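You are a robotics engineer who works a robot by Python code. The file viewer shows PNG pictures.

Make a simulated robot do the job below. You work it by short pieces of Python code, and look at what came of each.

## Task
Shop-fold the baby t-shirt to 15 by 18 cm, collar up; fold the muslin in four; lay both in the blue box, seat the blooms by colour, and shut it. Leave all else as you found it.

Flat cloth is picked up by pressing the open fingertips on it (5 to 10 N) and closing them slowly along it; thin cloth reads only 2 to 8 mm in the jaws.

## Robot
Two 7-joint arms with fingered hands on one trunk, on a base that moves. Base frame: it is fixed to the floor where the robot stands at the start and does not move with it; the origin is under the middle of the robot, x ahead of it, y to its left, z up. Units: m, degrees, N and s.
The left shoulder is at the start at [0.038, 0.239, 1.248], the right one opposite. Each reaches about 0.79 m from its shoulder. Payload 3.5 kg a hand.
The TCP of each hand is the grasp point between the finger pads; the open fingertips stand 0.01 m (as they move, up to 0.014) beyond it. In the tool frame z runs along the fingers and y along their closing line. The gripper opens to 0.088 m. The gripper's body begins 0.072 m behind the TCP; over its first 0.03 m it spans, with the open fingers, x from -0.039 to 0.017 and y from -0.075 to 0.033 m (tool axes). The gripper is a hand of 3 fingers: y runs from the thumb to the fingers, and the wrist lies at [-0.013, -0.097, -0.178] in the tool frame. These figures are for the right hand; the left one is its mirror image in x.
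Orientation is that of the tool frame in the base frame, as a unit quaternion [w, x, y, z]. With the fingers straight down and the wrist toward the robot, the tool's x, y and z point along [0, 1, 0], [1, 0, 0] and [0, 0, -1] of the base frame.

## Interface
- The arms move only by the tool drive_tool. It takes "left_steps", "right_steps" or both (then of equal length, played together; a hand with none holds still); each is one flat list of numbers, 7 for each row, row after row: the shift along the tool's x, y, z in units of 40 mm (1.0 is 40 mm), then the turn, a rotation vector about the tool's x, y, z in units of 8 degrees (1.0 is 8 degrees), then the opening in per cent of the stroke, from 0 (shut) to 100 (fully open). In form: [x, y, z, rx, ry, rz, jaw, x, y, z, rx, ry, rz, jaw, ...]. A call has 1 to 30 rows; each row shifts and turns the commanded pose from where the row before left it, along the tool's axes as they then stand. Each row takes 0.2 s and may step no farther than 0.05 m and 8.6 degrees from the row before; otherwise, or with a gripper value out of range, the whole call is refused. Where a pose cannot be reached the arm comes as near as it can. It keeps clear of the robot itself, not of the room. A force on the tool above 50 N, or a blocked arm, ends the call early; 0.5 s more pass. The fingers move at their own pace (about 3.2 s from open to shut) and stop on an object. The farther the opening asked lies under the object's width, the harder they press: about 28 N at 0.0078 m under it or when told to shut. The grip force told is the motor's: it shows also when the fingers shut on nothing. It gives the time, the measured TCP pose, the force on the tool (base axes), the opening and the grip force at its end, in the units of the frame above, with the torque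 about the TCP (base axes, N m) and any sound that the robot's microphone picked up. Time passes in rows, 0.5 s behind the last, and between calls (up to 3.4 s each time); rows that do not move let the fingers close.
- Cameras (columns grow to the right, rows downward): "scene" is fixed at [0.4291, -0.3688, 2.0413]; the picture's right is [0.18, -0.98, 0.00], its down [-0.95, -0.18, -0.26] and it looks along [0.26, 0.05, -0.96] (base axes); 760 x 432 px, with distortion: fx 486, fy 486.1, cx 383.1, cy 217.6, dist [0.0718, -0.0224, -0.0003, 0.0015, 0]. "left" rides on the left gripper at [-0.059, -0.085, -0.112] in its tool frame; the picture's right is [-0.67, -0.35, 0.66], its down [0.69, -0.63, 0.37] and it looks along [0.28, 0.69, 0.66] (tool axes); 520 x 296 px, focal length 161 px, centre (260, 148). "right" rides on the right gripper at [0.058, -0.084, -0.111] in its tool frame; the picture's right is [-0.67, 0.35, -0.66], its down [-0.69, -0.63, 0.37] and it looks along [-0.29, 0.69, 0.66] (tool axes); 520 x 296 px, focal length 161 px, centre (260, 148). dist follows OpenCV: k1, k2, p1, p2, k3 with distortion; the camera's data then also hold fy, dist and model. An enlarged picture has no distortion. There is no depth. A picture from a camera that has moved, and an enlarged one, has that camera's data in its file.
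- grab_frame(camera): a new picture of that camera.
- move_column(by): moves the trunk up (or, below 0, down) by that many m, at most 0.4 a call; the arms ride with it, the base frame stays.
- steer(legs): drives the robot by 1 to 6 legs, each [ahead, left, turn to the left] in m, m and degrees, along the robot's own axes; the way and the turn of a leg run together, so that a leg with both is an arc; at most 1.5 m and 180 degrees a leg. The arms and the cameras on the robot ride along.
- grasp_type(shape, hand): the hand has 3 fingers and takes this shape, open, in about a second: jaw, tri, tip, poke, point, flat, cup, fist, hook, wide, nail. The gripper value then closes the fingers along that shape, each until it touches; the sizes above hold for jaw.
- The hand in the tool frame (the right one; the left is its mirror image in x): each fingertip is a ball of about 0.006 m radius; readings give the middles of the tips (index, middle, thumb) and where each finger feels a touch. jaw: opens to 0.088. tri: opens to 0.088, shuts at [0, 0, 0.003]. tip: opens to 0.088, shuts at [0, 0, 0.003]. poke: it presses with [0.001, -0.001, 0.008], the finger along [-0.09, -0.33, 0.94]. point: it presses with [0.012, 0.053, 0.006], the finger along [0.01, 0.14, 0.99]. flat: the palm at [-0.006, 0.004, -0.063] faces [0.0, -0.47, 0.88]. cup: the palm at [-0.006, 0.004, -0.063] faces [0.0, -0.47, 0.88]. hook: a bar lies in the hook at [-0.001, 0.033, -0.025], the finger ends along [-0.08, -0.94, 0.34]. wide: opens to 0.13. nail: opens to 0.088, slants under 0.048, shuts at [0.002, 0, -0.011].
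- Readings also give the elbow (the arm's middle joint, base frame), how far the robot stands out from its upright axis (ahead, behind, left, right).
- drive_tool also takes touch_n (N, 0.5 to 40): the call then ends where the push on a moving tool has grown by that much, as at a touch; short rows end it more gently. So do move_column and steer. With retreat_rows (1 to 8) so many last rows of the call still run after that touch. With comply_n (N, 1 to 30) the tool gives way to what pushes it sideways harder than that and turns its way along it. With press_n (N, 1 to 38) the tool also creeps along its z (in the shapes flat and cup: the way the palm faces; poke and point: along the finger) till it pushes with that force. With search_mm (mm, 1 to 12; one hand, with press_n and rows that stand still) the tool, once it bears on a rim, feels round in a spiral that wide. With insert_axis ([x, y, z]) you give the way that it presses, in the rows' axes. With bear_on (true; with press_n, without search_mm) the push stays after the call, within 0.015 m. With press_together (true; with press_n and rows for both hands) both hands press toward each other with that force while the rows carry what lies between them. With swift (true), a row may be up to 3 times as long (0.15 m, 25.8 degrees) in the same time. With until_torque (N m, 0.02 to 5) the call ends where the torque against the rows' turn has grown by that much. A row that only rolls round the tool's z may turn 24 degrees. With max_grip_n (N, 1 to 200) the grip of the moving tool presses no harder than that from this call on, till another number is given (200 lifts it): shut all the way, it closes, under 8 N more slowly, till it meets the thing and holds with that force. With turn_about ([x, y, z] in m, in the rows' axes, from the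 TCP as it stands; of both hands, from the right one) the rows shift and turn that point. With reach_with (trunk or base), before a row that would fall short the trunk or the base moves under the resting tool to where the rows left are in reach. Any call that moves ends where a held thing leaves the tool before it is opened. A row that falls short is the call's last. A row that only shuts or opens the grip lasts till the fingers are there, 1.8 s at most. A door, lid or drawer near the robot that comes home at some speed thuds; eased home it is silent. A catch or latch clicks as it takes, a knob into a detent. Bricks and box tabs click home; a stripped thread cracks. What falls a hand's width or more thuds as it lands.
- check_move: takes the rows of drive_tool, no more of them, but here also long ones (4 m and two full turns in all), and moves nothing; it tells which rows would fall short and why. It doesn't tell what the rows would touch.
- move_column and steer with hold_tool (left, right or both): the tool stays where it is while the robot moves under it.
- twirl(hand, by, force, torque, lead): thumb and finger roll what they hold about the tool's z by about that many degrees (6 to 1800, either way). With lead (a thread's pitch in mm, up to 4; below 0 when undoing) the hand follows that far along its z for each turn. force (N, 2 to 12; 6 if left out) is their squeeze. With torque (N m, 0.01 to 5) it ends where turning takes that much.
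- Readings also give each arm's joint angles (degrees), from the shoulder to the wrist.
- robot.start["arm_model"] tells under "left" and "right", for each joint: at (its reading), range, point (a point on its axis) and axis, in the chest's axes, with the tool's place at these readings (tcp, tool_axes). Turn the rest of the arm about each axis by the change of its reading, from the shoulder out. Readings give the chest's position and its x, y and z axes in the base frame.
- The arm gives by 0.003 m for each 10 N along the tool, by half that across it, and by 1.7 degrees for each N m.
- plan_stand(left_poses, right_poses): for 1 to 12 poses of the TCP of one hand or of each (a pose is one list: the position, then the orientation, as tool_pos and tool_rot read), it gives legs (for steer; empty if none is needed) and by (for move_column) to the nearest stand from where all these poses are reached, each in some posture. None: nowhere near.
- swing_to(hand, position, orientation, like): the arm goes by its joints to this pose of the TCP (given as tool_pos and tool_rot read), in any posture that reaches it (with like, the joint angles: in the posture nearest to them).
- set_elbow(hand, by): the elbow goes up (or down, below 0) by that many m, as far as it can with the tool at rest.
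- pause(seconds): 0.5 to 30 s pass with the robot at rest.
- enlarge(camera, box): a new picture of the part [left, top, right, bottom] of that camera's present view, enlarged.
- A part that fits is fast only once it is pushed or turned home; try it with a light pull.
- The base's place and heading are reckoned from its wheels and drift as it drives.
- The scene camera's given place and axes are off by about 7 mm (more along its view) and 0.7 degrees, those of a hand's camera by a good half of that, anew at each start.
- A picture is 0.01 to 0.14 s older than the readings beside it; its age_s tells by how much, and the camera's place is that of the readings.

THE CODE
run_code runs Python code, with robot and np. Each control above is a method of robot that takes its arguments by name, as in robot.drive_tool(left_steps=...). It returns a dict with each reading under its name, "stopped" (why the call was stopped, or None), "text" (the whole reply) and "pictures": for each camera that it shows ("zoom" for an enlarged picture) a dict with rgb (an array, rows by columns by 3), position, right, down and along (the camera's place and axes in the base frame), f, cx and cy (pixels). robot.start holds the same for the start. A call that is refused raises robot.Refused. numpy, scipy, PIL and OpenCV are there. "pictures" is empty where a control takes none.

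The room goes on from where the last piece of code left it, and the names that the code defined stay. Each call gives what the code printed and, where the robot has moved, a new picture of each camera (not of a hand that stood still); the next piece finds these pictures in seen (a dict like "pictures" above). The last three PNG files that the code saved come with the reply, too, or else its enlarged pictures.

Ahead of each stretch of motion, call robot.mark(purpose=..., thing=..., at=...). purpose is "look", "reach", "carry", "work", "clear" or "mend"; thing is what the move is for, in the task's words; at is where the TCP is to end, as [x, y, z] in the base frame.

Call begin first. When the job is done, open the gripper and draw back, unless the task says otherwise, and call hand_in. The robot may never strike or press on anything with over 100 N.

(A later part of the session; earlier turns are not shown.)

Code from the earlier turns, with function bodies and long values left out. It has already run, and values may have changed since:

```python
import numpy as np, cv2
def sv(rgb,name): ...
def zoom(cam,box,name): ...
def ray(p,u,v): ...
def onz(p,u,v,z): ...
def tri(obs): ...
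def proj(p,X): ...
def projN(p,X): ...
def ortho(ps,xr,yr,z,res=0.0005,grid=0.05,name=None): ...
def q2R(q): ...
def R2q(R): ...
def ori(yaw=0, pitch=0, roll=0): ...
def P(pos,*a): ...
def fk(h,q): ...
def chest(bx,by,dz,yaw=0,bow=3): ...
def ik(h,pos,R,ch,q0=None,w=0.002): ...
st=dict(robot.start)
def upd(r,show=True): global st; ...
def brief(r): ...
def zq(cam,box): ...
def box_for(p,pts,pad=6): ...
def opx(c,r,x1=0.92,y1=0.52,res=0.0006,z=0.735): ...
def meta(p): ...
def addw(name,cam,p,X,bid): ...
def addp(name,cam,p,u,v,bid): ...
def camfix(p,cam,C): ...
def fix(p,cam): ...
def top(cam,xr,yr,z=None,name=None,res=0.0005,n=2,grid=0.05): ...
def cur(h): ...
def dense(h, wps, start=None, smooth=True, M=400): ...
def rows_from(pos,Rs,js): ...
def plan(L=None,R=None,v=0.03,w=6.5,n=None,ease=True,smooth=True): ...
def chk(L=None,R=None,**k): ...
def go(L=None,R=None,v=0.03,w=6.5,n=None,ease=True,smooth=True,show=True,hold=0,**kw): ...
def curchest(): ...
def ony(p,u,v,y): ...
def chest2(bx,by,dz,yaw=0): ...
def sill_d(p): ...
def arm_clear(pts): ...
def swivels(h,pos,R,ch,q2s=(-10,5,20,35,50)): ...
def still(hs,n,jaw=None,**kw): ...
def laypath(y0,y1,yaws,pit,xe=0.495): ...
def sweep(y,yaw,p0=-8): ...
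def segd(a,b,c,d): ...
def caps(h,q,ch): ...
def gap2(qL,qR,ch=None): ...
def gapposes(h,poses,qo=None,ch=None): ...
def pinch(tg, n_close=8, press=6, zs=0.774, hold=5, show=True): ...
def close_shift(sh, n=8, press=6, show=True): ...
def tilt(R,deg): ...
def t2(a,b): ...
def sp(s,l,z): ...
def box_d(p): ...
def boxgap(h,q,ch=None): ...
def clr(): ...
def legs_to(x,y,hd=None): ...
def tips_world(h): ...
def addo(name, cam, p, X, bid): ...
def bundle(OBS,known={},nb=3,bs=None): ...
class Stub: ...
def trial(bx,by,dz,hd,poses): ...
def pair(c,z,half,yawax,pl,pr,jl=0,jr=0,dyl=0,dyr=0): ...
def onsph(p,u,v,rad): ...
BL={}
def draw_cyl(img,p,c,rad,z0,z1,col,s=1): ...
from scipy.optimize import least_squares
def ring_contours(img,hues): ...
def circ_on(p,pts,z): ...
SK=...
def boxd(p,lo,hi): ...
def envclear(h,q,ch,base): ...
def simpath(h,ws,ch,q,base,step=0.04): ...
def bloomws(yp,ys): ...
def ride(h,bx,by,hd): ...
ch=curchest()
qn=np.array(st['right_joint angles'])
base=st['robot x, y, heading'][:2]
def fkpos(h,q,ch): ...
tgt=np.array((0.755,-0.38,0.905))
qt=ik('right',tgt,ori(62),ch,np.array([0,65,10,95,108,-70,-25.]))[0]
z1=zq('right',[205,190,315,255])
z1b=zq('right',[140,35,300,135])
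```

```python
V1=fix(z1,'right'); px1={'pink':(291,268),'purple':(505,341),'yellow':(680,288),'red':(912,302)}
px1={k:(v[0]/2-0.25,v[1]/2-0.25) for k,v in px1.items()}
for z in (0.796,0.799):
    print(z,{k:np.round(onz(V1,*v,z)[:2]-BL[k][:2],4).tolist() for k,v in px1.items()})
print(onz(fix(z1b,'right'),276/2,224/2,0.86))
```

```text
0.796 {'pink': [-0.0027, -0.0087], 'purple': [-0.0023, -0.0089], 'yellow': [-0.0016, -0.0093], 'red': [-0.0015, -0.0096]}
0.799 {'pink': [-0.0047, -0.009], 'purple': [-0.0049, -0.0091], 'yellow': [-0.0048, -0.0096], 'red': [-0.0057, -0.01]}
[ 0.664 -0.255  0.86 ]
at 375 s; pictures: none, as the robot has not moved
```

```python
def tcp_for(c,yaw,z,off=(-0.002,0.0)):
    Rr=ori(yaw); v=Rr.apply([off[0],off[1],0]); return (c[0]-v[0],c[1]-v[1],z)
OFF=np.array([-0.003,-0.009,0])
c=BL['pink']+OFF
R=[((0.785,-0.398,0.86),ori(62),58),(tcp_for(c,62,0.818),ori(62),58)]
if 'every row' in chk(None,R)['text']:
    r=go(R=R,v=0.02)
    print(clr())
    z2_=zq('right',[205,130,345,250]); sv(cv2.resize(z2_['rgb'],None,fx=2,fy=2,interpolation=cv2.INTER_CUBIC),'a.png')
```

```text
4 rows; every row is in reach
right fingertips at the last pose, as now bent (base frame): [[0.809, -0.378, 0.815], [0.822, -0.385, 0.815], [0.785, -0.434, 0.816]]
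t 377.2 stopped: None
  left [0.3357, 0.2718, 0.9304] F [0.5, 1.0, -1.9] gap 0.0372 grip 0.2 elb [-0.038, 0.359, 1.147] q [10.4, 90.8, -11.5, 137.8, 89.0, -54.9, 29.3]
  right [0.7986, -0.4076, 0.8179] F [2.6, 1.3, 1.0] gap 0.0501 grip 0.2 elb [0.481, -0.558, 1.018] q [-5.0, 63.2, 15.9, 82.4, 112.9, -74.3, -31.1]
   left_fingertips : [[-0.005, 0.0256, 0.0035], [0.0092, 0.0251, 0.0036], [-0.0003, -0.0262, 0.0029]]
   right_fingertips : [[0.005, 0.0313, 0.0036], [-0.0101, 0.0307, 0.0026], [-0.0004, -0.032, 0.0021]]
   right joints allow a turn about the tool's z of : [210.0, -210.0]
   trunk travel left (down, up) : [-0.229, 0.226]
   robot x, y, heading : [0.1676, -0.1475, 32.7]
   chest position : [0.1808, -0.1419, 1.1523]
   stops so far : 1
  clearance sill/window [0.281 0.25 ] box R [0.105, 0.096, 0.082, 0.078, 0.103, 0.056] arms 0.371
None
at 377 s; pictures: scene, right, a.png
```

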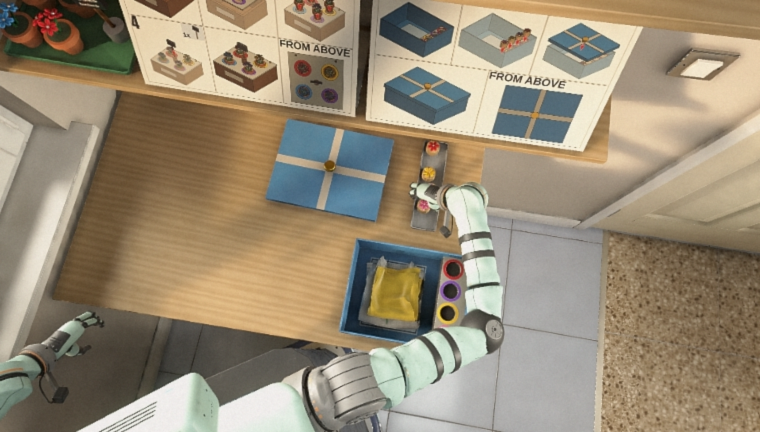

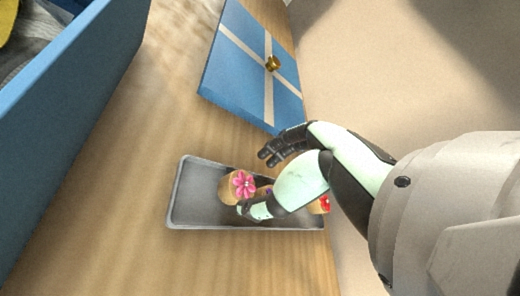

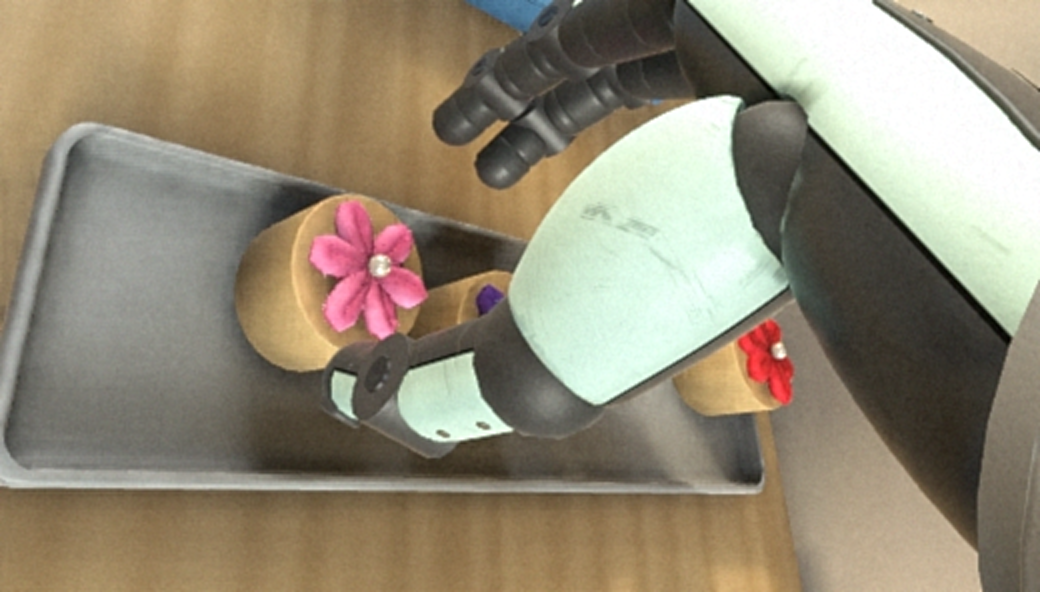

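```python
V2=fix(z2_,'right'); px2={'pink':(379.5/2-0.25,266/2-0.25),'red':(779/2-0.25,351/2-0.25)}
for k in px2: print(k,tri([(V1,*px1[k]),(V2,*px2[k])]))
X=tri([(V1,*px1['pink']),(V2,*px2['pink'])])[0]
i1=cv2.resize(z1['rgb'],None,fx=2,fy=2,interpolation=cv2.INTER_CUBIC); i2=cv2.resize(z2_['rgb'],None,fx=2,fy=2,interpolation=cv2.INTER_CUBIC)
draw_cyl(i1,V1,X,0.0175,X[2]-0.033,X[2]-0.0065,(0,255,0),2); draw_cyl(i2,V2,X,0.0175,X[2]-0.033,X[2]-0.0065,(0,255,0),2)
sv(i1,'a.png'); sv(i2,'b.png')
```

```text
pink (array([ 0.801 , -0.408 ,  0.7951]), [0.0001, 0.0001])
red (array([ 0.9721, -0.4056,  0.7961]), [0.0003, 0.0003])
at 377 s; pictures: a.png, b.png
```

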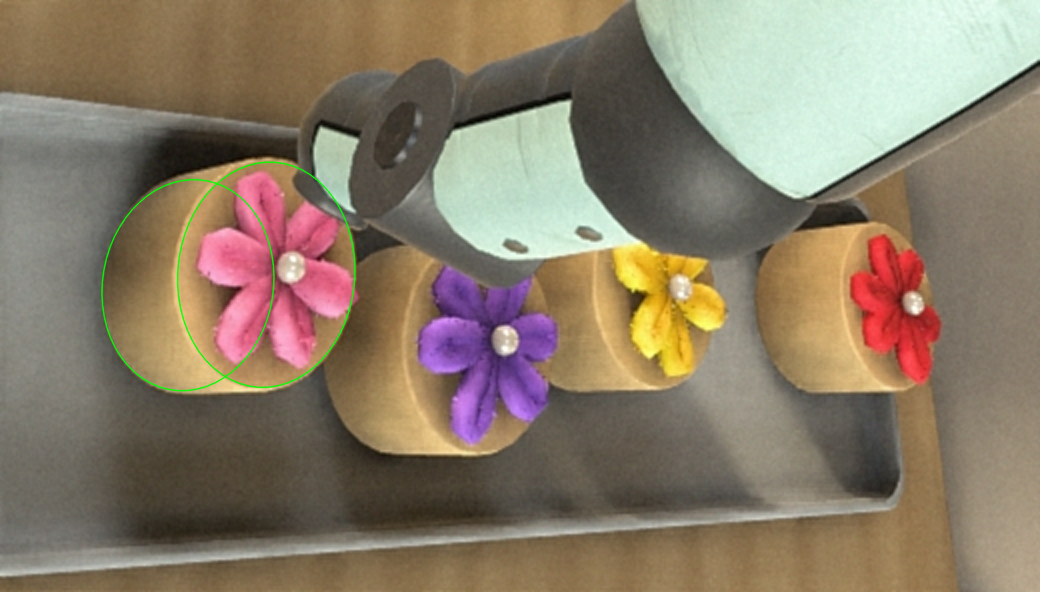

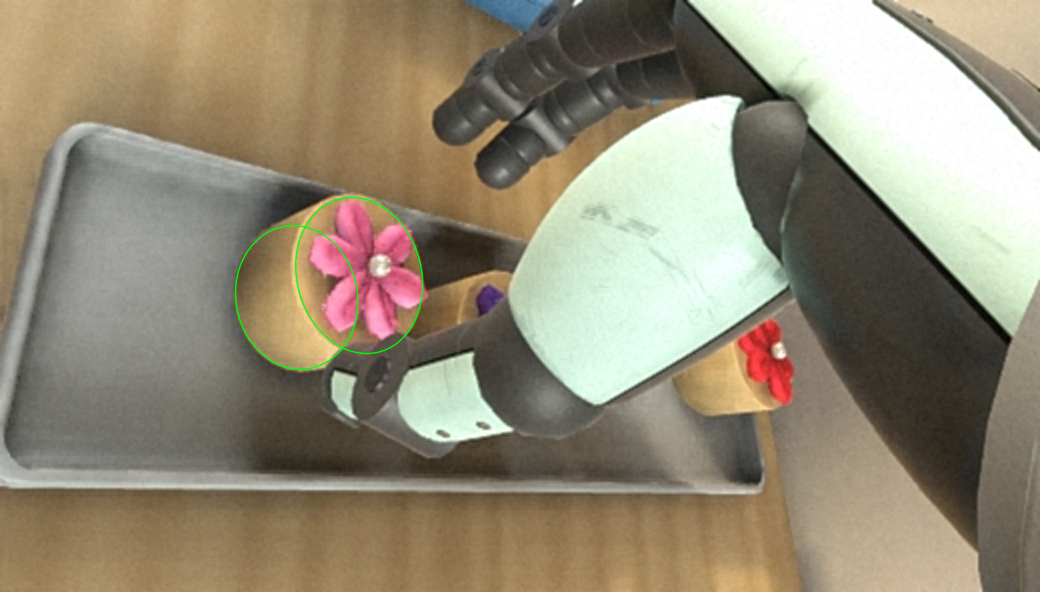

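```python
BO={k:onz(V1,*v,0.7955) for k,v in px1.items()}; print({k:np.round(v,4).tolist() for k,v in BO.items()})
c=BO['pink']
r=go(R=[(tcp_for(c,62,0.80),ori(62),54),(tcp_for(c,62,0.785),ori(62),52)],v=0.009,show=False)
r=still(['right'],3,jaw=20,max_grip_n=12)
print({k:r[k] for k in r if 'touch' in k}); print(tips_world('right'))
z3=zq('right',[205,120,325,230]); sv(cv2.resize(z3['rgb'],None,fx=2,fy=2,interpolation=cv2.INTER_CUBIC),'a.png')
```

```text
{'pink': [0.8009, -0.4081, 0.7955], 'purple': [0.8477, -0.4175, 0.7955], 'yellow': [0.8943, -0.4063, 0.7955], 'red': [0.9726, -0.4053, 0.7955]}
t 380.4 stopped: None
  left [0.3356, 0.2719, 0.9304] F [0.5, 1.0, -1.7] gap 0.0372 grip 0.0 elb [-0.038, 0.359, 1.147] q [10.4, 90.8, -11.6, 137.8, 89.0, -54.9, 29.3]
  right [0.7991, -0.4071, 0.7855] F [1.2, 2.7, 2.8] gap 0.0311 grip 9.7 elb [0.482, -0.547, 1.001] q [-2.5, 59.8, 13.6, 78.2, 110.8, -73.2, -35.6]
   left_mean force : [0.46, 0.87, -1.85]
   left_fingertips : [[-0.005, 0.0256, 0.0035], [0.0092, 0.0251, 0.0036], [-0.0003, -0.0262, 0.0029]]
   right_mean force : [1.21, 2.7, 2.6]
   right_fingertips : [[0.0043, 0.0223, 0.0022], [-0.0104, 0.0227, 0.0037], [-0.0006, -0.0193, 0.002]]
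   right_touch : [[0.0038, 0.0186, 0.003], [-0.0097, 0.0192, 0.0026], [-0.0001, -0.0154, 0.0023]]
   right joints allow a turn about the tool's z of : [210.0, -200.0]
   trunk travel left (down, up) : [-0.229, 0.226]
   robot x, y, heading : [0.1676, -0.1475, 32.7]
   chest position : [0.1806, -0.1418, 1.1524]
   stops so far : 1
{'right_touch': [[0.0038, 0.0186, 0.003], [-0.0097, 0.0192, 0.0026], [-0.0001, -0.0154, 0.0023]]}
[array([ 0.8057, -0.3854,  0.7832]), array([ 0.8189, -0.3919,  0.7818]), array([ 0.7906, -0.4245,  0.7836])]
at 380 s; pictures: scene, right, a.png
```

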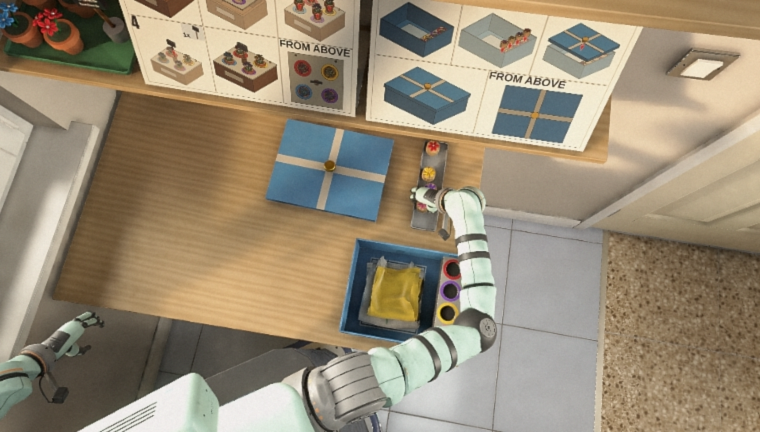

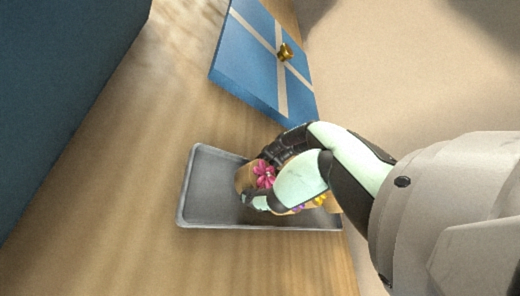

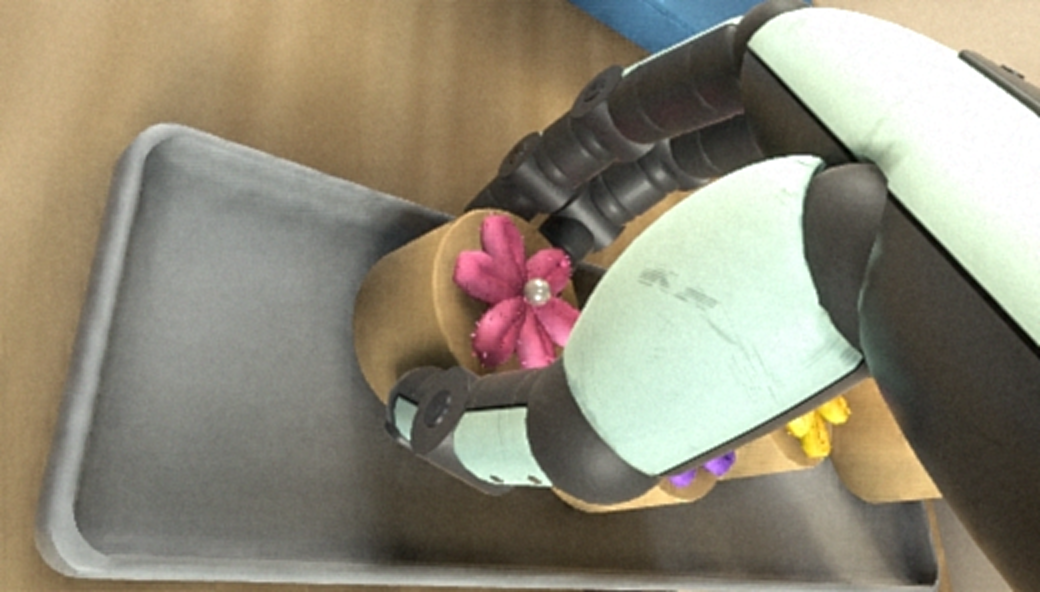

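```python
c=SK['pink']+[-0.003,-0.007,0]
R=[((0.798,-0.408,0.825),ori(62),20),((0.765,-0.42,0.882),ori(62),20),((0.68,-0.452,0.905),ori(62),20),((0.55,-0.497,0.903),ori(62),20),(tcp_for(c,62,0.89),ori(62),20)]
t=chk(None,R+[(tcp_for(c,62,0.84),ori(62),20)])['text']
print(simpath('right',[cur('right')]+[x[:2] for x in R]+[(tcp_for(c,62,0.84),ori(62))],curchest(),np.array(st['right_joint angles']),st['robot x, y, heading'][:2]))
if 'every row' in t:
    robot.mark(purpose='carry', thing='pink bloom', at=[float(c[0]),float(c[1]),0.842])
    r=go(R=R,v=0.028)
    print(clr(), {k:r[k] for k in r if 'touch' in k})
    z4=zq('right',[170,120,370,280]); sv(cv2.resize(z4['rgb'],None,fx=2,fy=2,interpolation=cv2.INTER_CUBIC),'a.png')
```

```text
22 rows; every row is in reach
right fingertips at the last pose, as now bent (base frame): [[0.477, -0.486, 0.836], [0.49, -0.493, 0.836], [0.461, -0.525, 0.837]]
({'wall': 0.203, 'shelf': 0.072, 'body': 0.148, 'box': 0.029, 'err': 0.0}, [array([ -2.,  60.,  13.,  77., 111., -73., -36.]), array([ -5.,  64.,  16.,  82., 114., -75., -31.]), array([-17.,  68.,  28.,  93., 119., -77., -24.]), array([-37.,  59.,  45., 109., 122., -81., -23.]), array([-55.,  38.,  57., 123., 129., -87., -32.]), array([-63.,  24.,  58., 129., 131., -91., -42.]), array([-57.,  20.,  52., 125., 124., -91., -46.])])
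t 385.5 stopped: None
  left [0.3345, 0.272, 0.9304] F [0.4, 0.1, -0.1] gap 0.0372 grip 0.0 elb [-0.038, 0.359, 1.147] q [10.5, 91.1, -11.4, 137.8, 89.3, -54.9, 29.2]
  right [0.4711, -0.5074, 0.8883] F [1.2, 1.9, 1.6] gap 0.0309 grip 11.6 elb [0.157, -0.545, 1.031] q [-55.8, 19.5, 62.8, 129.0, 132.7, -102.2, -34.9]
   left_fingertips : [[-0.005, 0.0256, 0.0035], [0.0092, 0.0251, 0.0036], [-0.0003, -0.0262, 0.0029]]
   right_fingertips : [[0.0055, 0.0224, 0.0029], [-0.0086, 0.0222, 0.0033], [0.0009, -0.0192, 0.0019]]
   right_touch : [[0.0039, 0.0178, 0.0034], [-0.0082, 0.0185, 0.0029], [0.001, -0.0155, 0.0026]]
   right joints allow a turn about the tool's z of : [50.0, -160.0]
   trunk travel left (down, up) : [-0.229, 0.226]
   robot x, y, heading : [0.1676, -0.1475, 32.7]
   chest position : [0.1794, -0.1419, 1.151]
   stops so far : 1
  clearance sill/window [0.28 0.25] box R [0.254, 0.163, 0.102, 0.027, 0.017, 0.135] arms 0.369
None {'right_touch': [[0.0039, 0.0178, 0.0034], [-0.0082, 0.0185, 0.0029], [0.001, -0.0155, 0.0026]]}
at 386 s; pictures: scene, right, a.png
```

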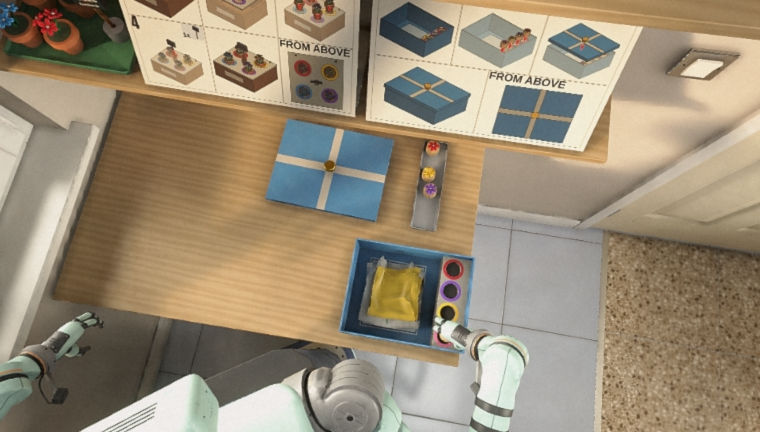

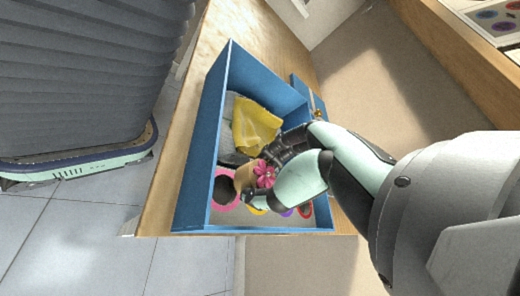

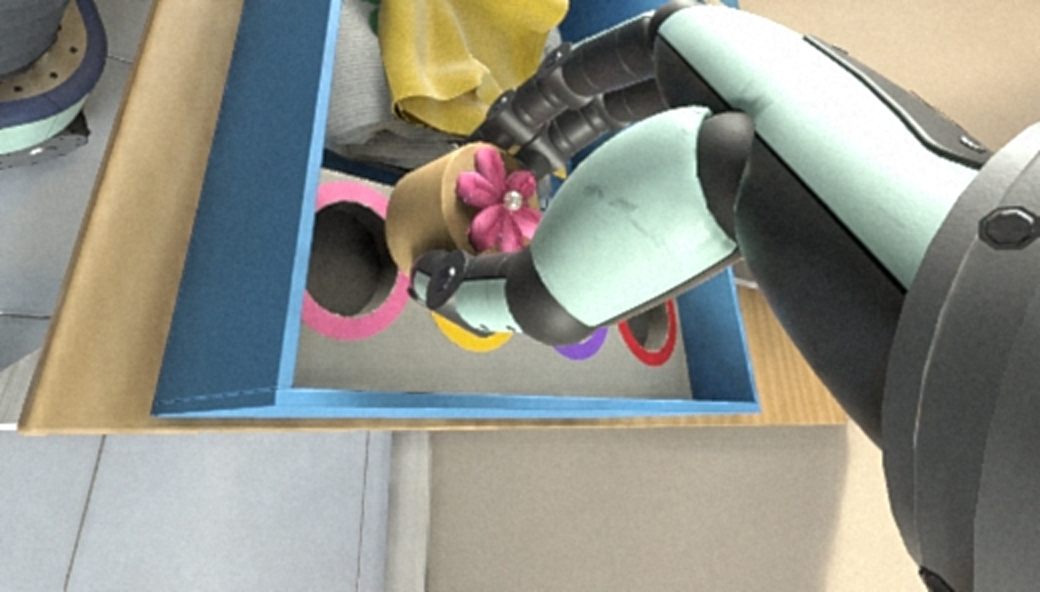

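```python
def edge_fit_ring(zp,colour,c0,z=0.828,rin=0.0188,rout=0.0256,show=None):
    P_=fix(zp,'right'); res=0.0001; n=400
    xs=c0[0]+(n-np.arange(2*n))*res; ys=c0[1]+(n-np.arange(2*n))*res
    X_,Y_=np.meshgrid(xs,ys,indexing='ij'); P3=np.stack([X_,Y_,np.full_like(X_,z)],-1).reshape(-1,3)
    d=P3-np.array(P_['position']); al=d@np.array(P_['along'])
    U=P_['cx']+P_['f']*(d@np.array(P_['right']))/al; V=P_['cy']+P_['f']*(d@np.array(P_['down']))/al
    im=cv2.remap(zp['rgb'],U.reshape(X_.shape).astype(np.float32),V.reshape(X_.shape).astype(np.float32),cv2.INTER_CUBIC)
    return im,xs,ys
def colmask(im,nm):
    hsv=cv2.cvtColor(im,cv2.COLOR_RGB2HSV).astype(int); H,S,V=hsv[...,0],hsv[...,1],hsv[...,2]
    return {'red':((H<6)|(H>172))&(S>110)&(V>60),'pink':(H>155)&(H<178)&(S>55)&(V>80),'purple':(H>122)&(H<152)&(S>60)&(V>50),'yellow':(H>19)&(H<33)&(S>140)&(V>110)}[nm]
def fit_ring(zp,nm,c0,z=0.828,name=None):
    im,xs,ys=edge_fit_ring(zp,nm,c0,z); m=colmask(im,nm); res=0.0001
    c=np.array([400.,400.]); 
    for it in range(3):
        pts=[]
        for t in np.linspace(0,2*np.pi,180,endpoint=False):
            rr=np.arange(120,330); ii=np.round(c[0]+rr*np.cos(t)).astype(int); jj=np.round(c[1]+rr*np.sin(t)).astype(int)
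            ok=(ii>=0)&(ii<800)&(jj>=0)&(jj<800); v=m[ii[ok],jj[ok]]; r2=rr[ok]
            idx=np.flatnonzero(v)
            if len(idx)>10:
                w=(idx[-1]-idx[0]+1)
                if 45<w<80 and len(idx)>0.85*w:
                    rm=(r2[idx[0]]+r2[idx[-1]])/2; pts.append((c[0]+rm*np.cos(t),c[1]+rm*np.sin(t),w))
        pts=np.array(pts)
        f=lambda x: np.hypot(pts[:,0]-x[0],pts[:,1]-x[1])-x[2]
        s=least_squares(f,[*c,225],loss='soft_l1',f_scale=2); c=s.x[:2]
    cw=np.array([c0[0]+(400-c[0])*res,c0[1]+(400-c[1])*res])
    if name:
        o=im.copy()
        for p in pts: cv2.circle(o,(int(p[1]),int(p[0])),2,(0,255,0),-1)
        for rr in (s.x[2]-np.median(pts[:,2])/2,s.x[2]+np.median(pts[:,2])/2): cv2.circle(o,(int(c[1]),int(c[0])),int(rr),(0,255,255),1)
        sv(o,name)
    return cw,s.x[2]*res,np.median(pts[:,2])*res,len(pts),np.std(f(s.x))*res
z5=zq('right',[195,140,305,220])
print(fit_ring(z5,'pink',c[:2],name='a.png'))
i5=cv2.resize(z5['rgb'],None,fx=2,fy=2,interpolation=cv2.INTER_CUBIC); sv(i5,'b.png')
print(cur('right')[0], st['right_tool_rot'])
```

```text
(array([ 0.4678, -0.5071]), np.float64(0.022517422324657033), np.float64(0.0066500000000000005), 94, np.float64(0.0001882686514437336))
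[ 0.4711 -0.5074  0.8883] [0.0, 0.24, 0.971, 0.002]
at 386 s; pictures: a.png, b.png
```

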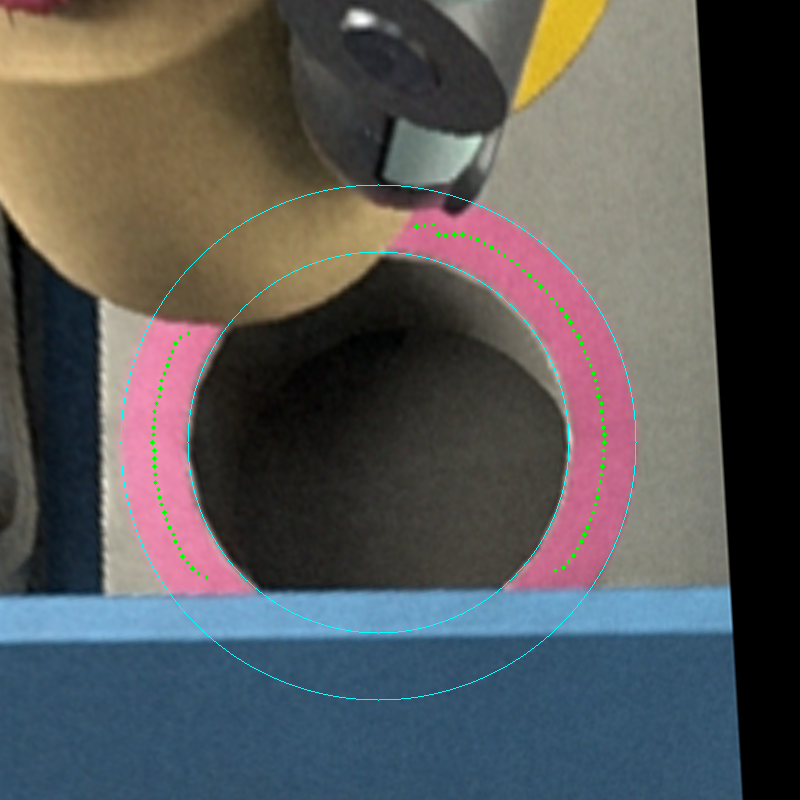

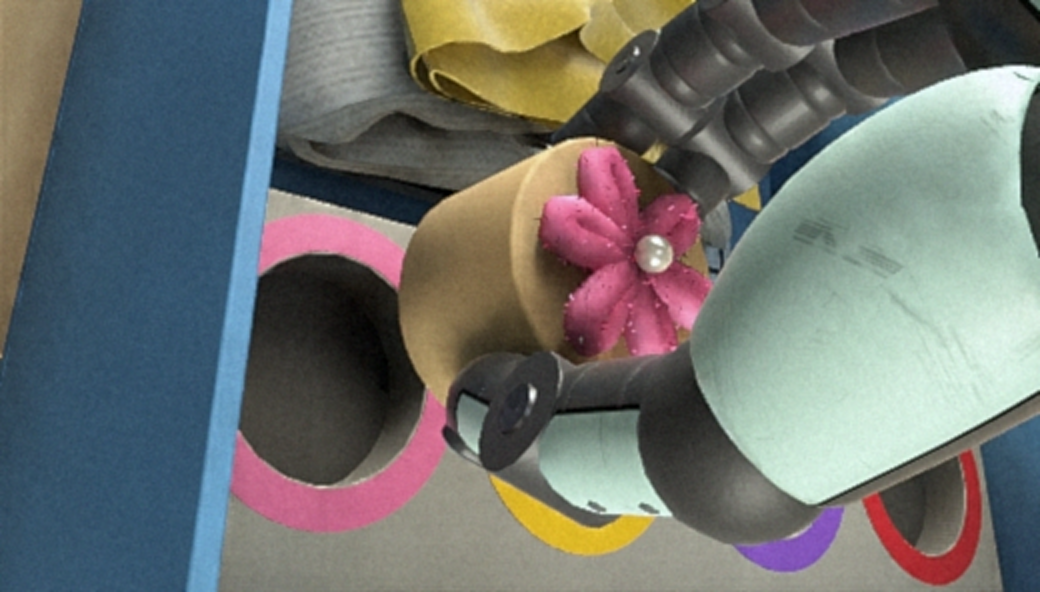

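```python
V5=fix(z5,'right'); p_,R_=cur('right')
X=onz(V5,654/2-0.25,254/2-0.25,p_[2]+0.0096); print(X, R_.inv().apply(X-p_))
i5=cv2.resize(z5['rgb'],None,fx=2,fy=2,interpolation=cv2.INTER_CUBIC)
draw_cyl(i5,V5,X,0.018,X[2]-0.0075,X[2]-0.0075,(0,255,0),2); draw_cyl(i5,V5,X,0.0172,X[2]-0.033,X[2]-0.033,(0,255,255),2); sv(i5,'b.png')
tp=np.array(st['right_fingertips'])[:,:2]
s=least_squares(lambda x: np.hypot(*(tp-x).T)-0.0215,[0,0]); print('centre from tips',s.x,s.fun)
top('right',(0.42,0.70),(-0.57,-0.44),z=0.86,name='c.png',res=0.0003,grid=0.02)
```

```text
[ 0.4752 -0.5052  0.8979] [-0.0026  0.0039 -0.0096]
centre from tips [-0.0013  0.0021] [-0.     -0.0001 -0.0001]
at 386 s; pictures: b.png, c.png
```

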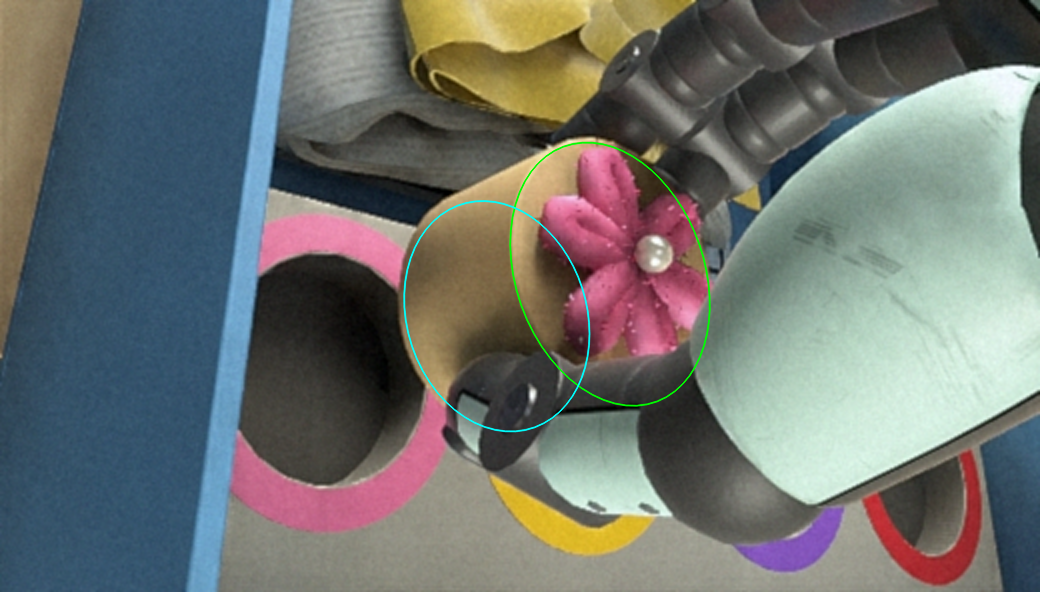

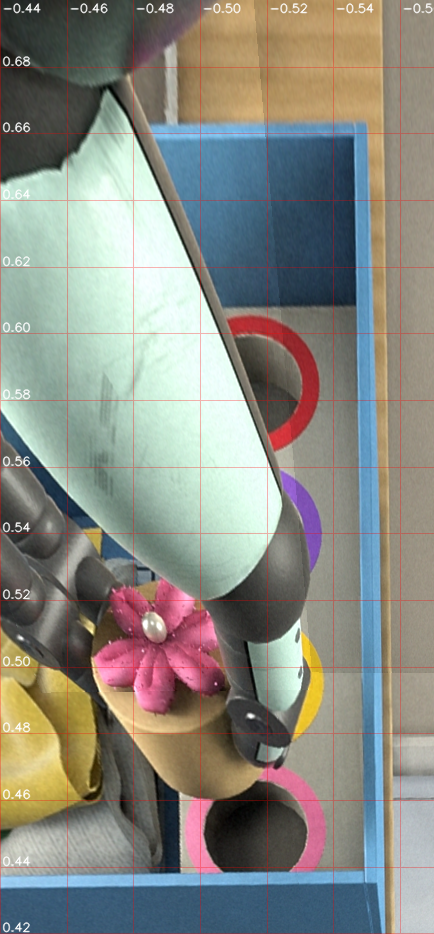

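```python
SO={'pink':np.array([0.4678,-0.5071,0.828])}; off=(-0.002,0.003)
r=go(R=[(tcp_for(SO['pink'],62,0.875,off),ori(62),20),(tcp_for(SO['pink'],62,0.857,off),ori(62),20)],v=0.01,hold=1)
z6=zq('right',[205,135,305,215]); V6=fix(z6,'right'); p_,R_=cur('right')
i6=cv2.resize(z6['rgb'],None,fx=2,fy=2,interpolation=cv2.INTER_CUBIC)
draw_cyl(i6,V6,SO['pink'],0.0192,0.828,0.828,(0,255,0),2); draw_cyl(i6,V6,SO['pink'],0.0258,0.828,0.828,(0,255,0),2)
draw_cyl(i6,V6,SO['pink'],0.0175,p_[2]-0.0235,p_[2]-0.0235,(0,255,255),2); sv(i6,'a.png')
```

```text
t 386.6 stopped: None
  left [0.3346, 0.272, 0.9303] F [0.5, 0.0, 0.1] gap 0.0372 grip 0.1 elb [-0.038, 0.359, 1.147] q [10.5, 91.1, -11.4, 137.8, 89.3, -54.9, 29.2]
  right [0.4642, -0.5086, 0.8573] F [2.1, 1.6, 0.8] gap 0.0309 grip 11.6 elb [0.152, -0.528, 1.012] q [-53.5, 15.6, 59.6, 127.0, 128.2, -102.6, -38.6]
   left_fingertips : [[-0.005, 0.0256, 0.0035], [0.0092, 0.0251, 0.0036], [-0.0003, -0.0262, 0.0029]]
   right_fingertips : [[0.0055, 0.0224, 0.0029], [-0.0086, 0.0222, 0.0033], [0.0009, -0.0192, 0.0019]]
   right_touch : [[0.0038, 0.0177, 0.0027], [-0.0078, 0.018, 0.0027], [0.0021, -0.0159, 0.0019]]
   right joints allow a turn about the tool's z of : [50.0, -170.0]
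   trunk travel left (down, up) : [-0.229, 0.226]
   robot x, y, heading : [0.1676, -0.1475, 32.7]
   chest position : [0.1795, -0.1418, 1.151]
   stops so far : 1
at 387 s; pictures: scene, right, a.png
```

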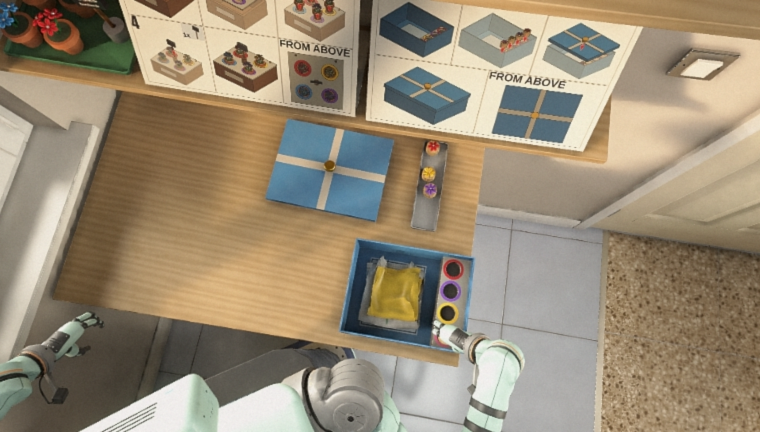

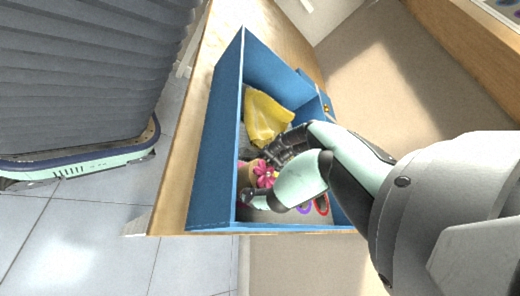

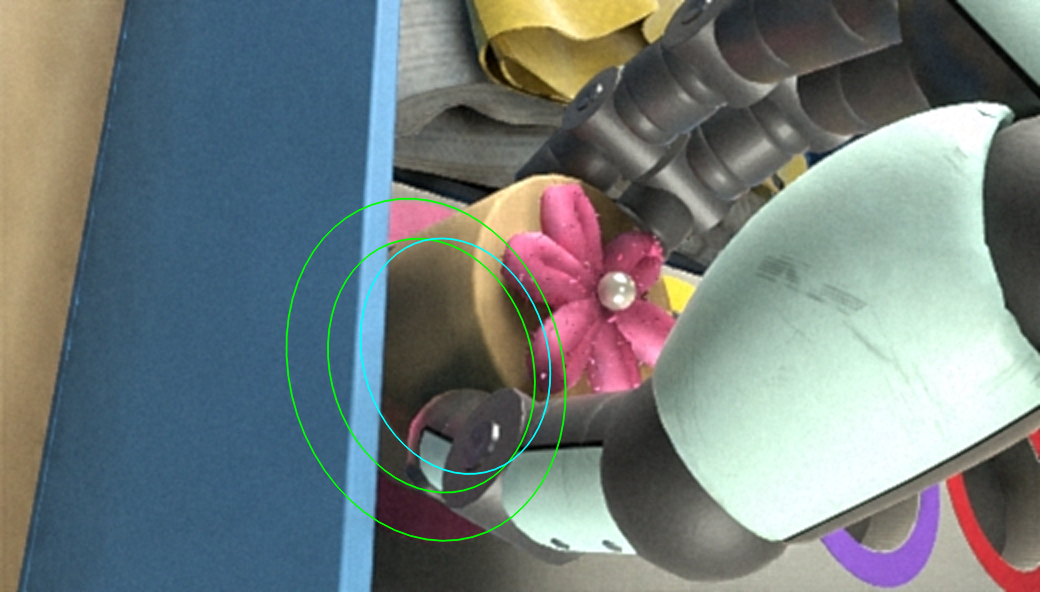

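```python
robot.mark(purpose='work', thing='pink bloom', at=[0.4646,-0.5088,0.839])
p0=tcp_for(SO['pink'],62,0.836,off)
r=go(R=[(p0,ori(62),20)],v=0.003,ease=False,touch_n=6)
print({k:r[k] for k in r if 'touch' in k or 'sound' in k or 'stopped' in k})
z6=zq('right',[205,135,305,215]); sv(cv2.resize(z6['rgb'],None,fx=2,fy=2,interpolation=cv2.INTER_CUBIC),'a.png')
```

```text
t 388.4 stopped: None
  left [0.3345, 0.2722, 0.9303] F [0.9, 0.4, 0.0] gap 0.0372 grip 0.0 elb [-0.038, 0.359, 1.146] q [10.5, 90.9, -11.5, 137.8, 89.2, -54.9, 29.2]
  right [0.4658, -0.5089, 0.8374] F [1.5, 1.8, 5.4] gap 0.0312 grip 11.7 elb [0.156, -0.519, 0.997] q [-50.7, 13.7, 58.1, 125.3, 124.7, -103.5, -40.1]
   left_fingertips : [[-0.005, 0.0256, 0.0035], [0.0092, 0.0251, 0.0036], [-0.0003, -0.0262, 0.0029]]
   right_fingertips : [[0.0044, 0.023, 0.0036], [-0.0086, 0.0222, 0.0033], [0.0009, -0.0192, 0.0019]]
   right_touch : [[0.0044, 0.0188, 0.0035], [-0.0075, 0.0185, 0.0026], [0.0006, -0.0167, 0.0023]]
   right joints allow a turn about the tool's z of : [50.0, -180.0]
   trunk travel left (down, up) : [-0.229, 0.226]
   robot x, y, heading : [0.1676, -0.1475, 32.7]
   chest position : [0.1792, -0.1417, 1.1516]
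   stops so far : 1
{'stopped': None, 'right_touch': [[0.0044, 0.0188, 0.0035], [-0.0075, 0.0185, 0.0026], [0.0006, -0.0167, 0.0023]]}
at 388 s; pictures: scene, right, a.png
```

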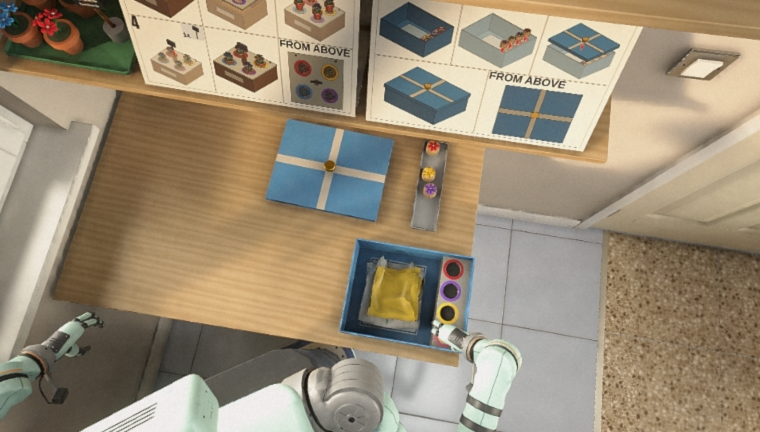

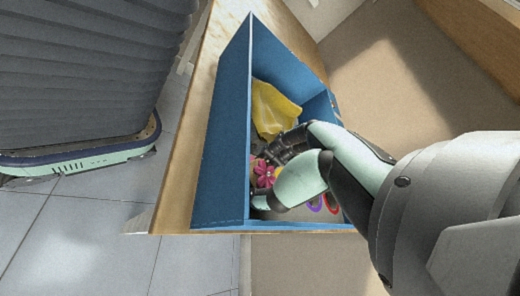

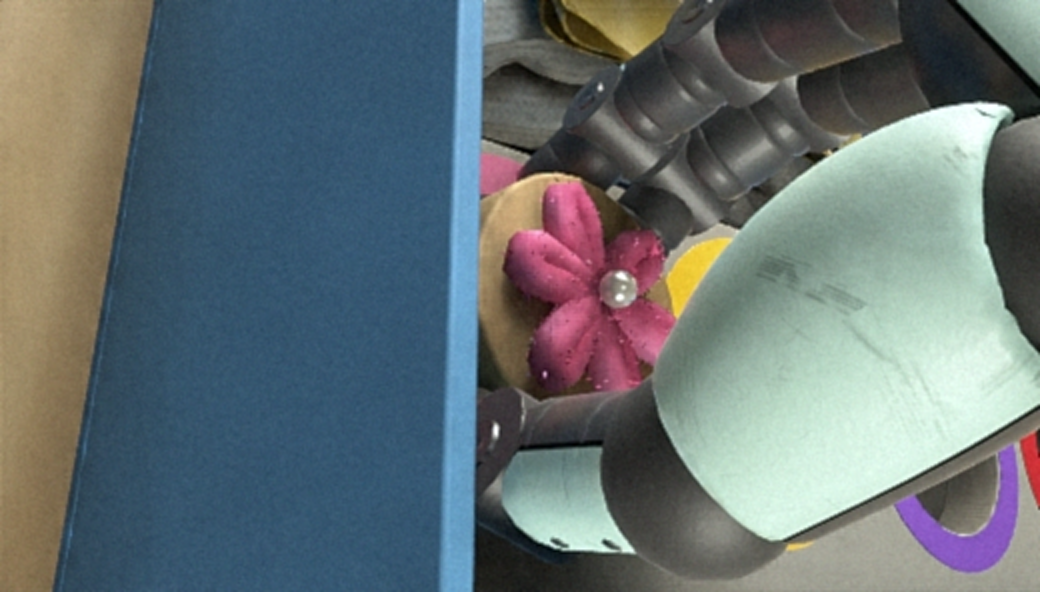

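```python
r=still(['right'],4,press_n=12)
print({k:r[k] for k in r if 'touch' in k or 'sound' in k or 'stopped' in k}); print([l for l in r['text'].split('\n') if 'sound' in l or 'click' in l or 'heard' in l])
z6=zq('right',[205,135,305,215]); sv(cv2.resize(z6['rgb'],None,fx=2,fy=2,interpolation=cv2.INTER_CUBIC),'a.png')
```

```text
t 389.4 stopped: None
  left [0.334, 0.2728, 0.9299] F [0.7, 0.6, 0.0] gap 0.0372 grip 0.0 elb [-0.038, 0.359, 1.146] q [10.5, 90.9, -11.5, 137.7, 89.1, -55.0, 29.2]
  right [0.4653, -0.5082, 0.837] F [1.8, 1.4, 11.3] gap 0.0312 grip 12.4 elb [0.156, -0.518, 0.996] q [-50.7, 13.7, 58.0, 125.2, 124.6, -103.4, -40.2]
   left_mean force : [0.64, 0.49, -0.06]
   left_fingertips : [[-0.005, 0.0256, 0.0035], [0.0092, 0.0251, 0.0036], [-0.0003, -0.0262, 0.0029]]
   right_mean force : [1.99, 1.91, 10.14]
   right_fingertips : [[0.0044, 0.023, 0.0036], [-0.01, 0.0227, 0.003], [-0.0002, -0.0207, 0.0014]]
   right_touch : [[0.0049, 0.0198, 0.0055], [-0.0089, 0.0176, 0.0036], [0.0008, -0.0184, 0.0037]]
   right joints allow a turn about the tool's z of : [50.0, -180.0]
   trunk travel left (down, up) : [-0.229, 0.226]
   robot x, y, heading : [0.1676, -0.1475, 32.7]
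   chest position : [0.1786, -0.1409, 1.1516]
   stops so far : 1
{'stopped': None, 'right_touch': [[0.0049, 0.0198, 0.0055], [-0.0089, 0.0176, 0.0036], [0.0008, -0.0184, 0.0037]]}
[]
at 389 s; pictures: scene, a.png
```

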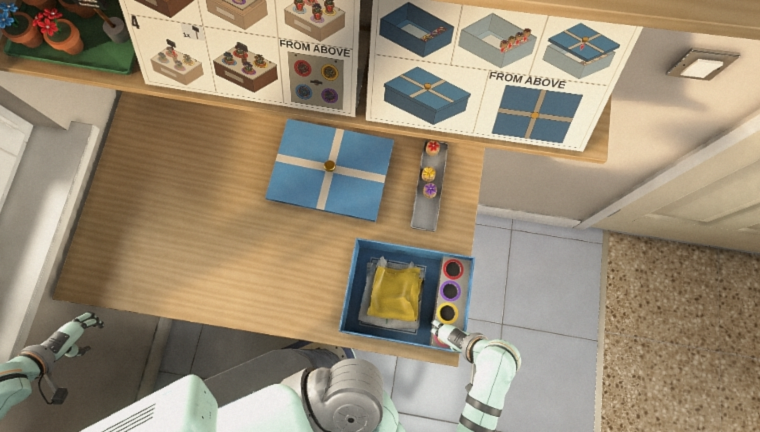

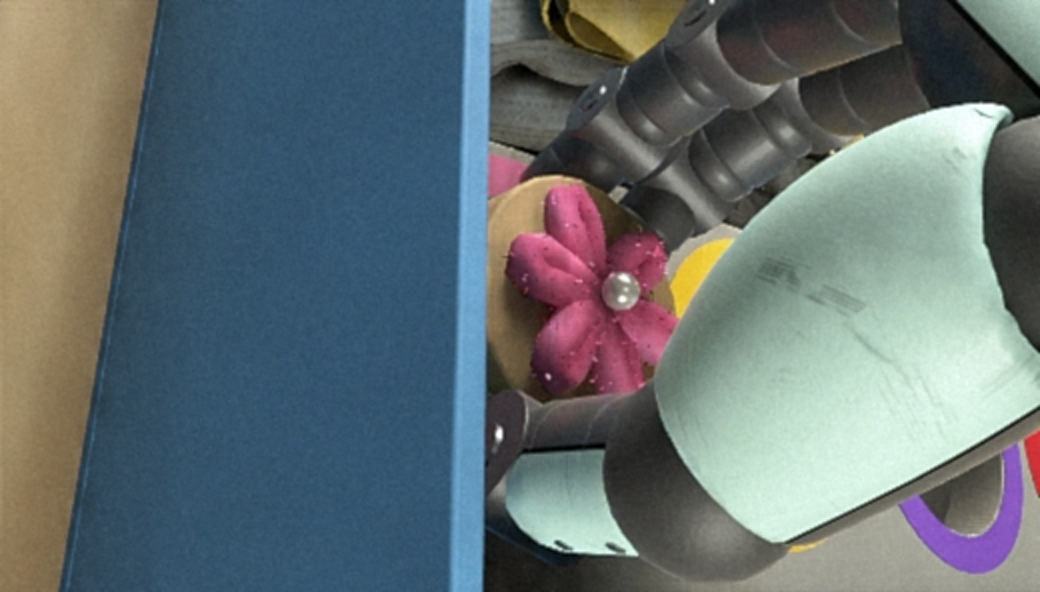

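```python
robot.mark(purpose='clear', thing='pink bloom', at=[0.52,-0.50,0.89])
p_,R_=cur('right')
r=go(R=[((p_[0]+0.001,p_[1]+0.002,0.8385),ori(62),48)],n=3,show=False)
r=go(R=[((p_[0]+0.001,p_[1]+0.002,0.86),ori(62),50),((p_[0]+0.012,p_[1]+0.004,0.885),ori(63),52),((0.52,-0.495,0.895),ori(65),54)],v=0.016)
z7=zq('right',[140,140,330,280]); sv(cv2.resize(z7['rgb'],None,fx=2,fy=2,interpolation=cv2.INTER_CUBIC),'a.png')
zs7=zq('scene',[420,255,490,355]); sv(zs7['rgb'],'b.png')
```

```text
t 393.5 stopped: None
  left [0.3347, 0.2719, 0.9304] F [-0.9, 0.8, 0.1] gap 0.0372 grip 0.1 elb [-0.038, 0.359, 1.1471] q [10.4, 91.1, -11.3, 137.8, 89.3, -54.9, 29.3]
  right [0.5209, -0.4951, 0.8928] F [0.3, 1.1, -1.2] gap 0.0469 grip 0.1 elb [0.207, -0.574, 1.027] q [-50.8, 29.2, 60.4, 126.3, 130.7, -100.1, -30.5]
   left_fingertips : [[-0.005, 0.0256, 0.0035], [0.0092, 0.0251, 0.0036], [-0.0003, -0.0262, 0.0029]]
   right_fingertips : [[0.0047, 0.0287, 0.0038], [-0.01, 0.03, 0.0022], [-0.0002, -0.0304, 0.0014]]
   right joints allow a turn about the tool's z of : [50.0, -180.0]
   trunk travel left (down, up) : [-0.228, 0.226]
   robot x, y, heading : [0.1676, -0.1475, 32.7]
   chest position : [0.1797, -0.1419, 1.1508]
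   stops so far : 1
at 393 s; pictures: scene, right, a.png, b.png
```

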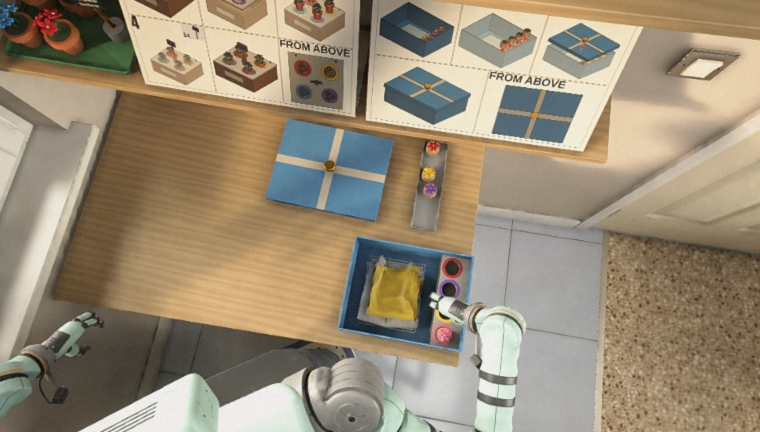

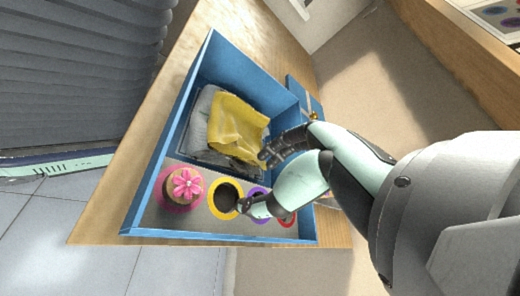

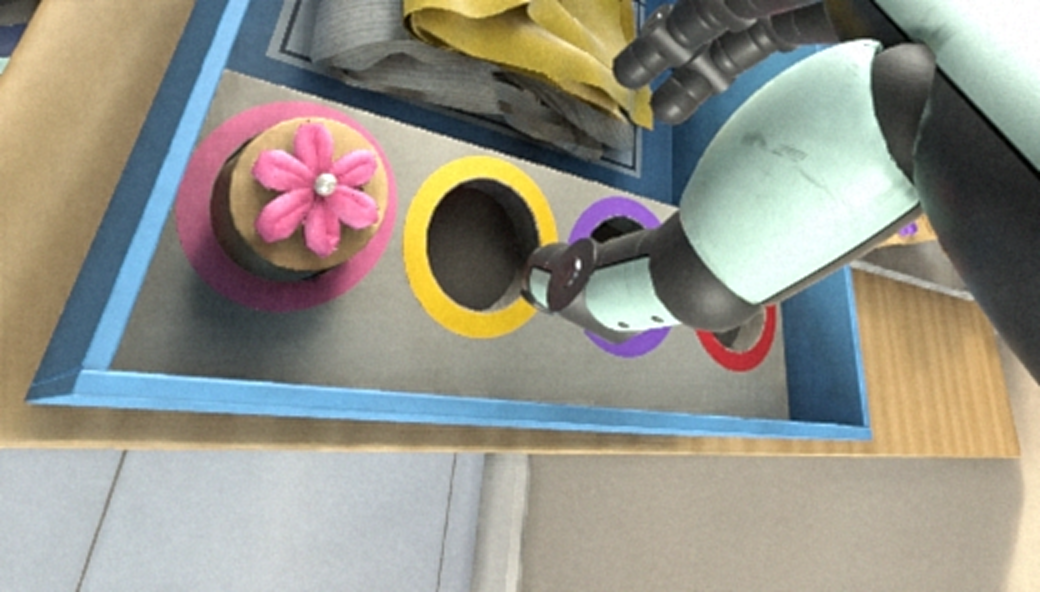

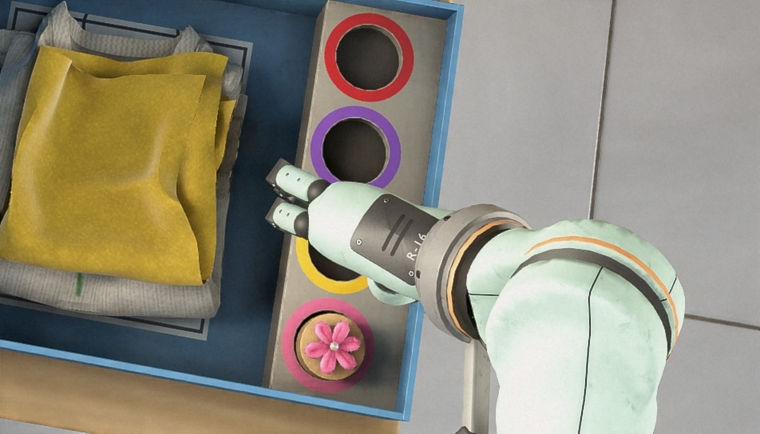

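```python
zs2=zq('scene',[405,250,495,355]); A=fix(zs2,'scene')
cs=ring_contours(zs2['rgb'],['purple','red'])
for nm in cs: print(nm,np.round(circ_on(A,cs[nm][0],0.828)[0],4),'before',SK[nm])
print('yellow by hand cam',fit_ring(z7,'yellow',(0.524,-0.503),name='c.png'))
V7=fix(z7,'right'); S7=fix(zs7,'scene')
print('pink ring',fit_ring(z7,'pink',(0.470,-0.505)))
print('pearl',[np.round(onz(V7,325/2-.25,184/2-.25,z),4) for z in (0.844,0.847,0.85)], 'scene', np.round(onz(S7,334,346,0.847),4))
top('scene',(0.40,0.72),(-0.58,-0.18),z=0.86,name='a.png',res=0.0004)
```

```text
red [ 0.6416 -0.495   0.0251] before [ 0.6388 -0.498   0.828 ]
yellow by hand cam (array([ 0.5254, -0.5025]), np.float64(0.022501673966250278), np.float64(0.0059), 152, np.float64(0.00016579954015918686))
pink ring (array([ 0.4713, -0.5029]), np.float64(0.022847354469449545), np.float64(0.0064), 29, np.float64(9.759695415191853e-05))
pearl [array([ 0.4717, -0.502 ,  0.844 ]), array([ 0.4708, -0.5029,  0.847 ]), array([ 0.47  , -0.5038,  0.85  ])] scene [ 0.477  -0.4991  0.847 ]
at 393 s; pictures: c.png, a.png
```

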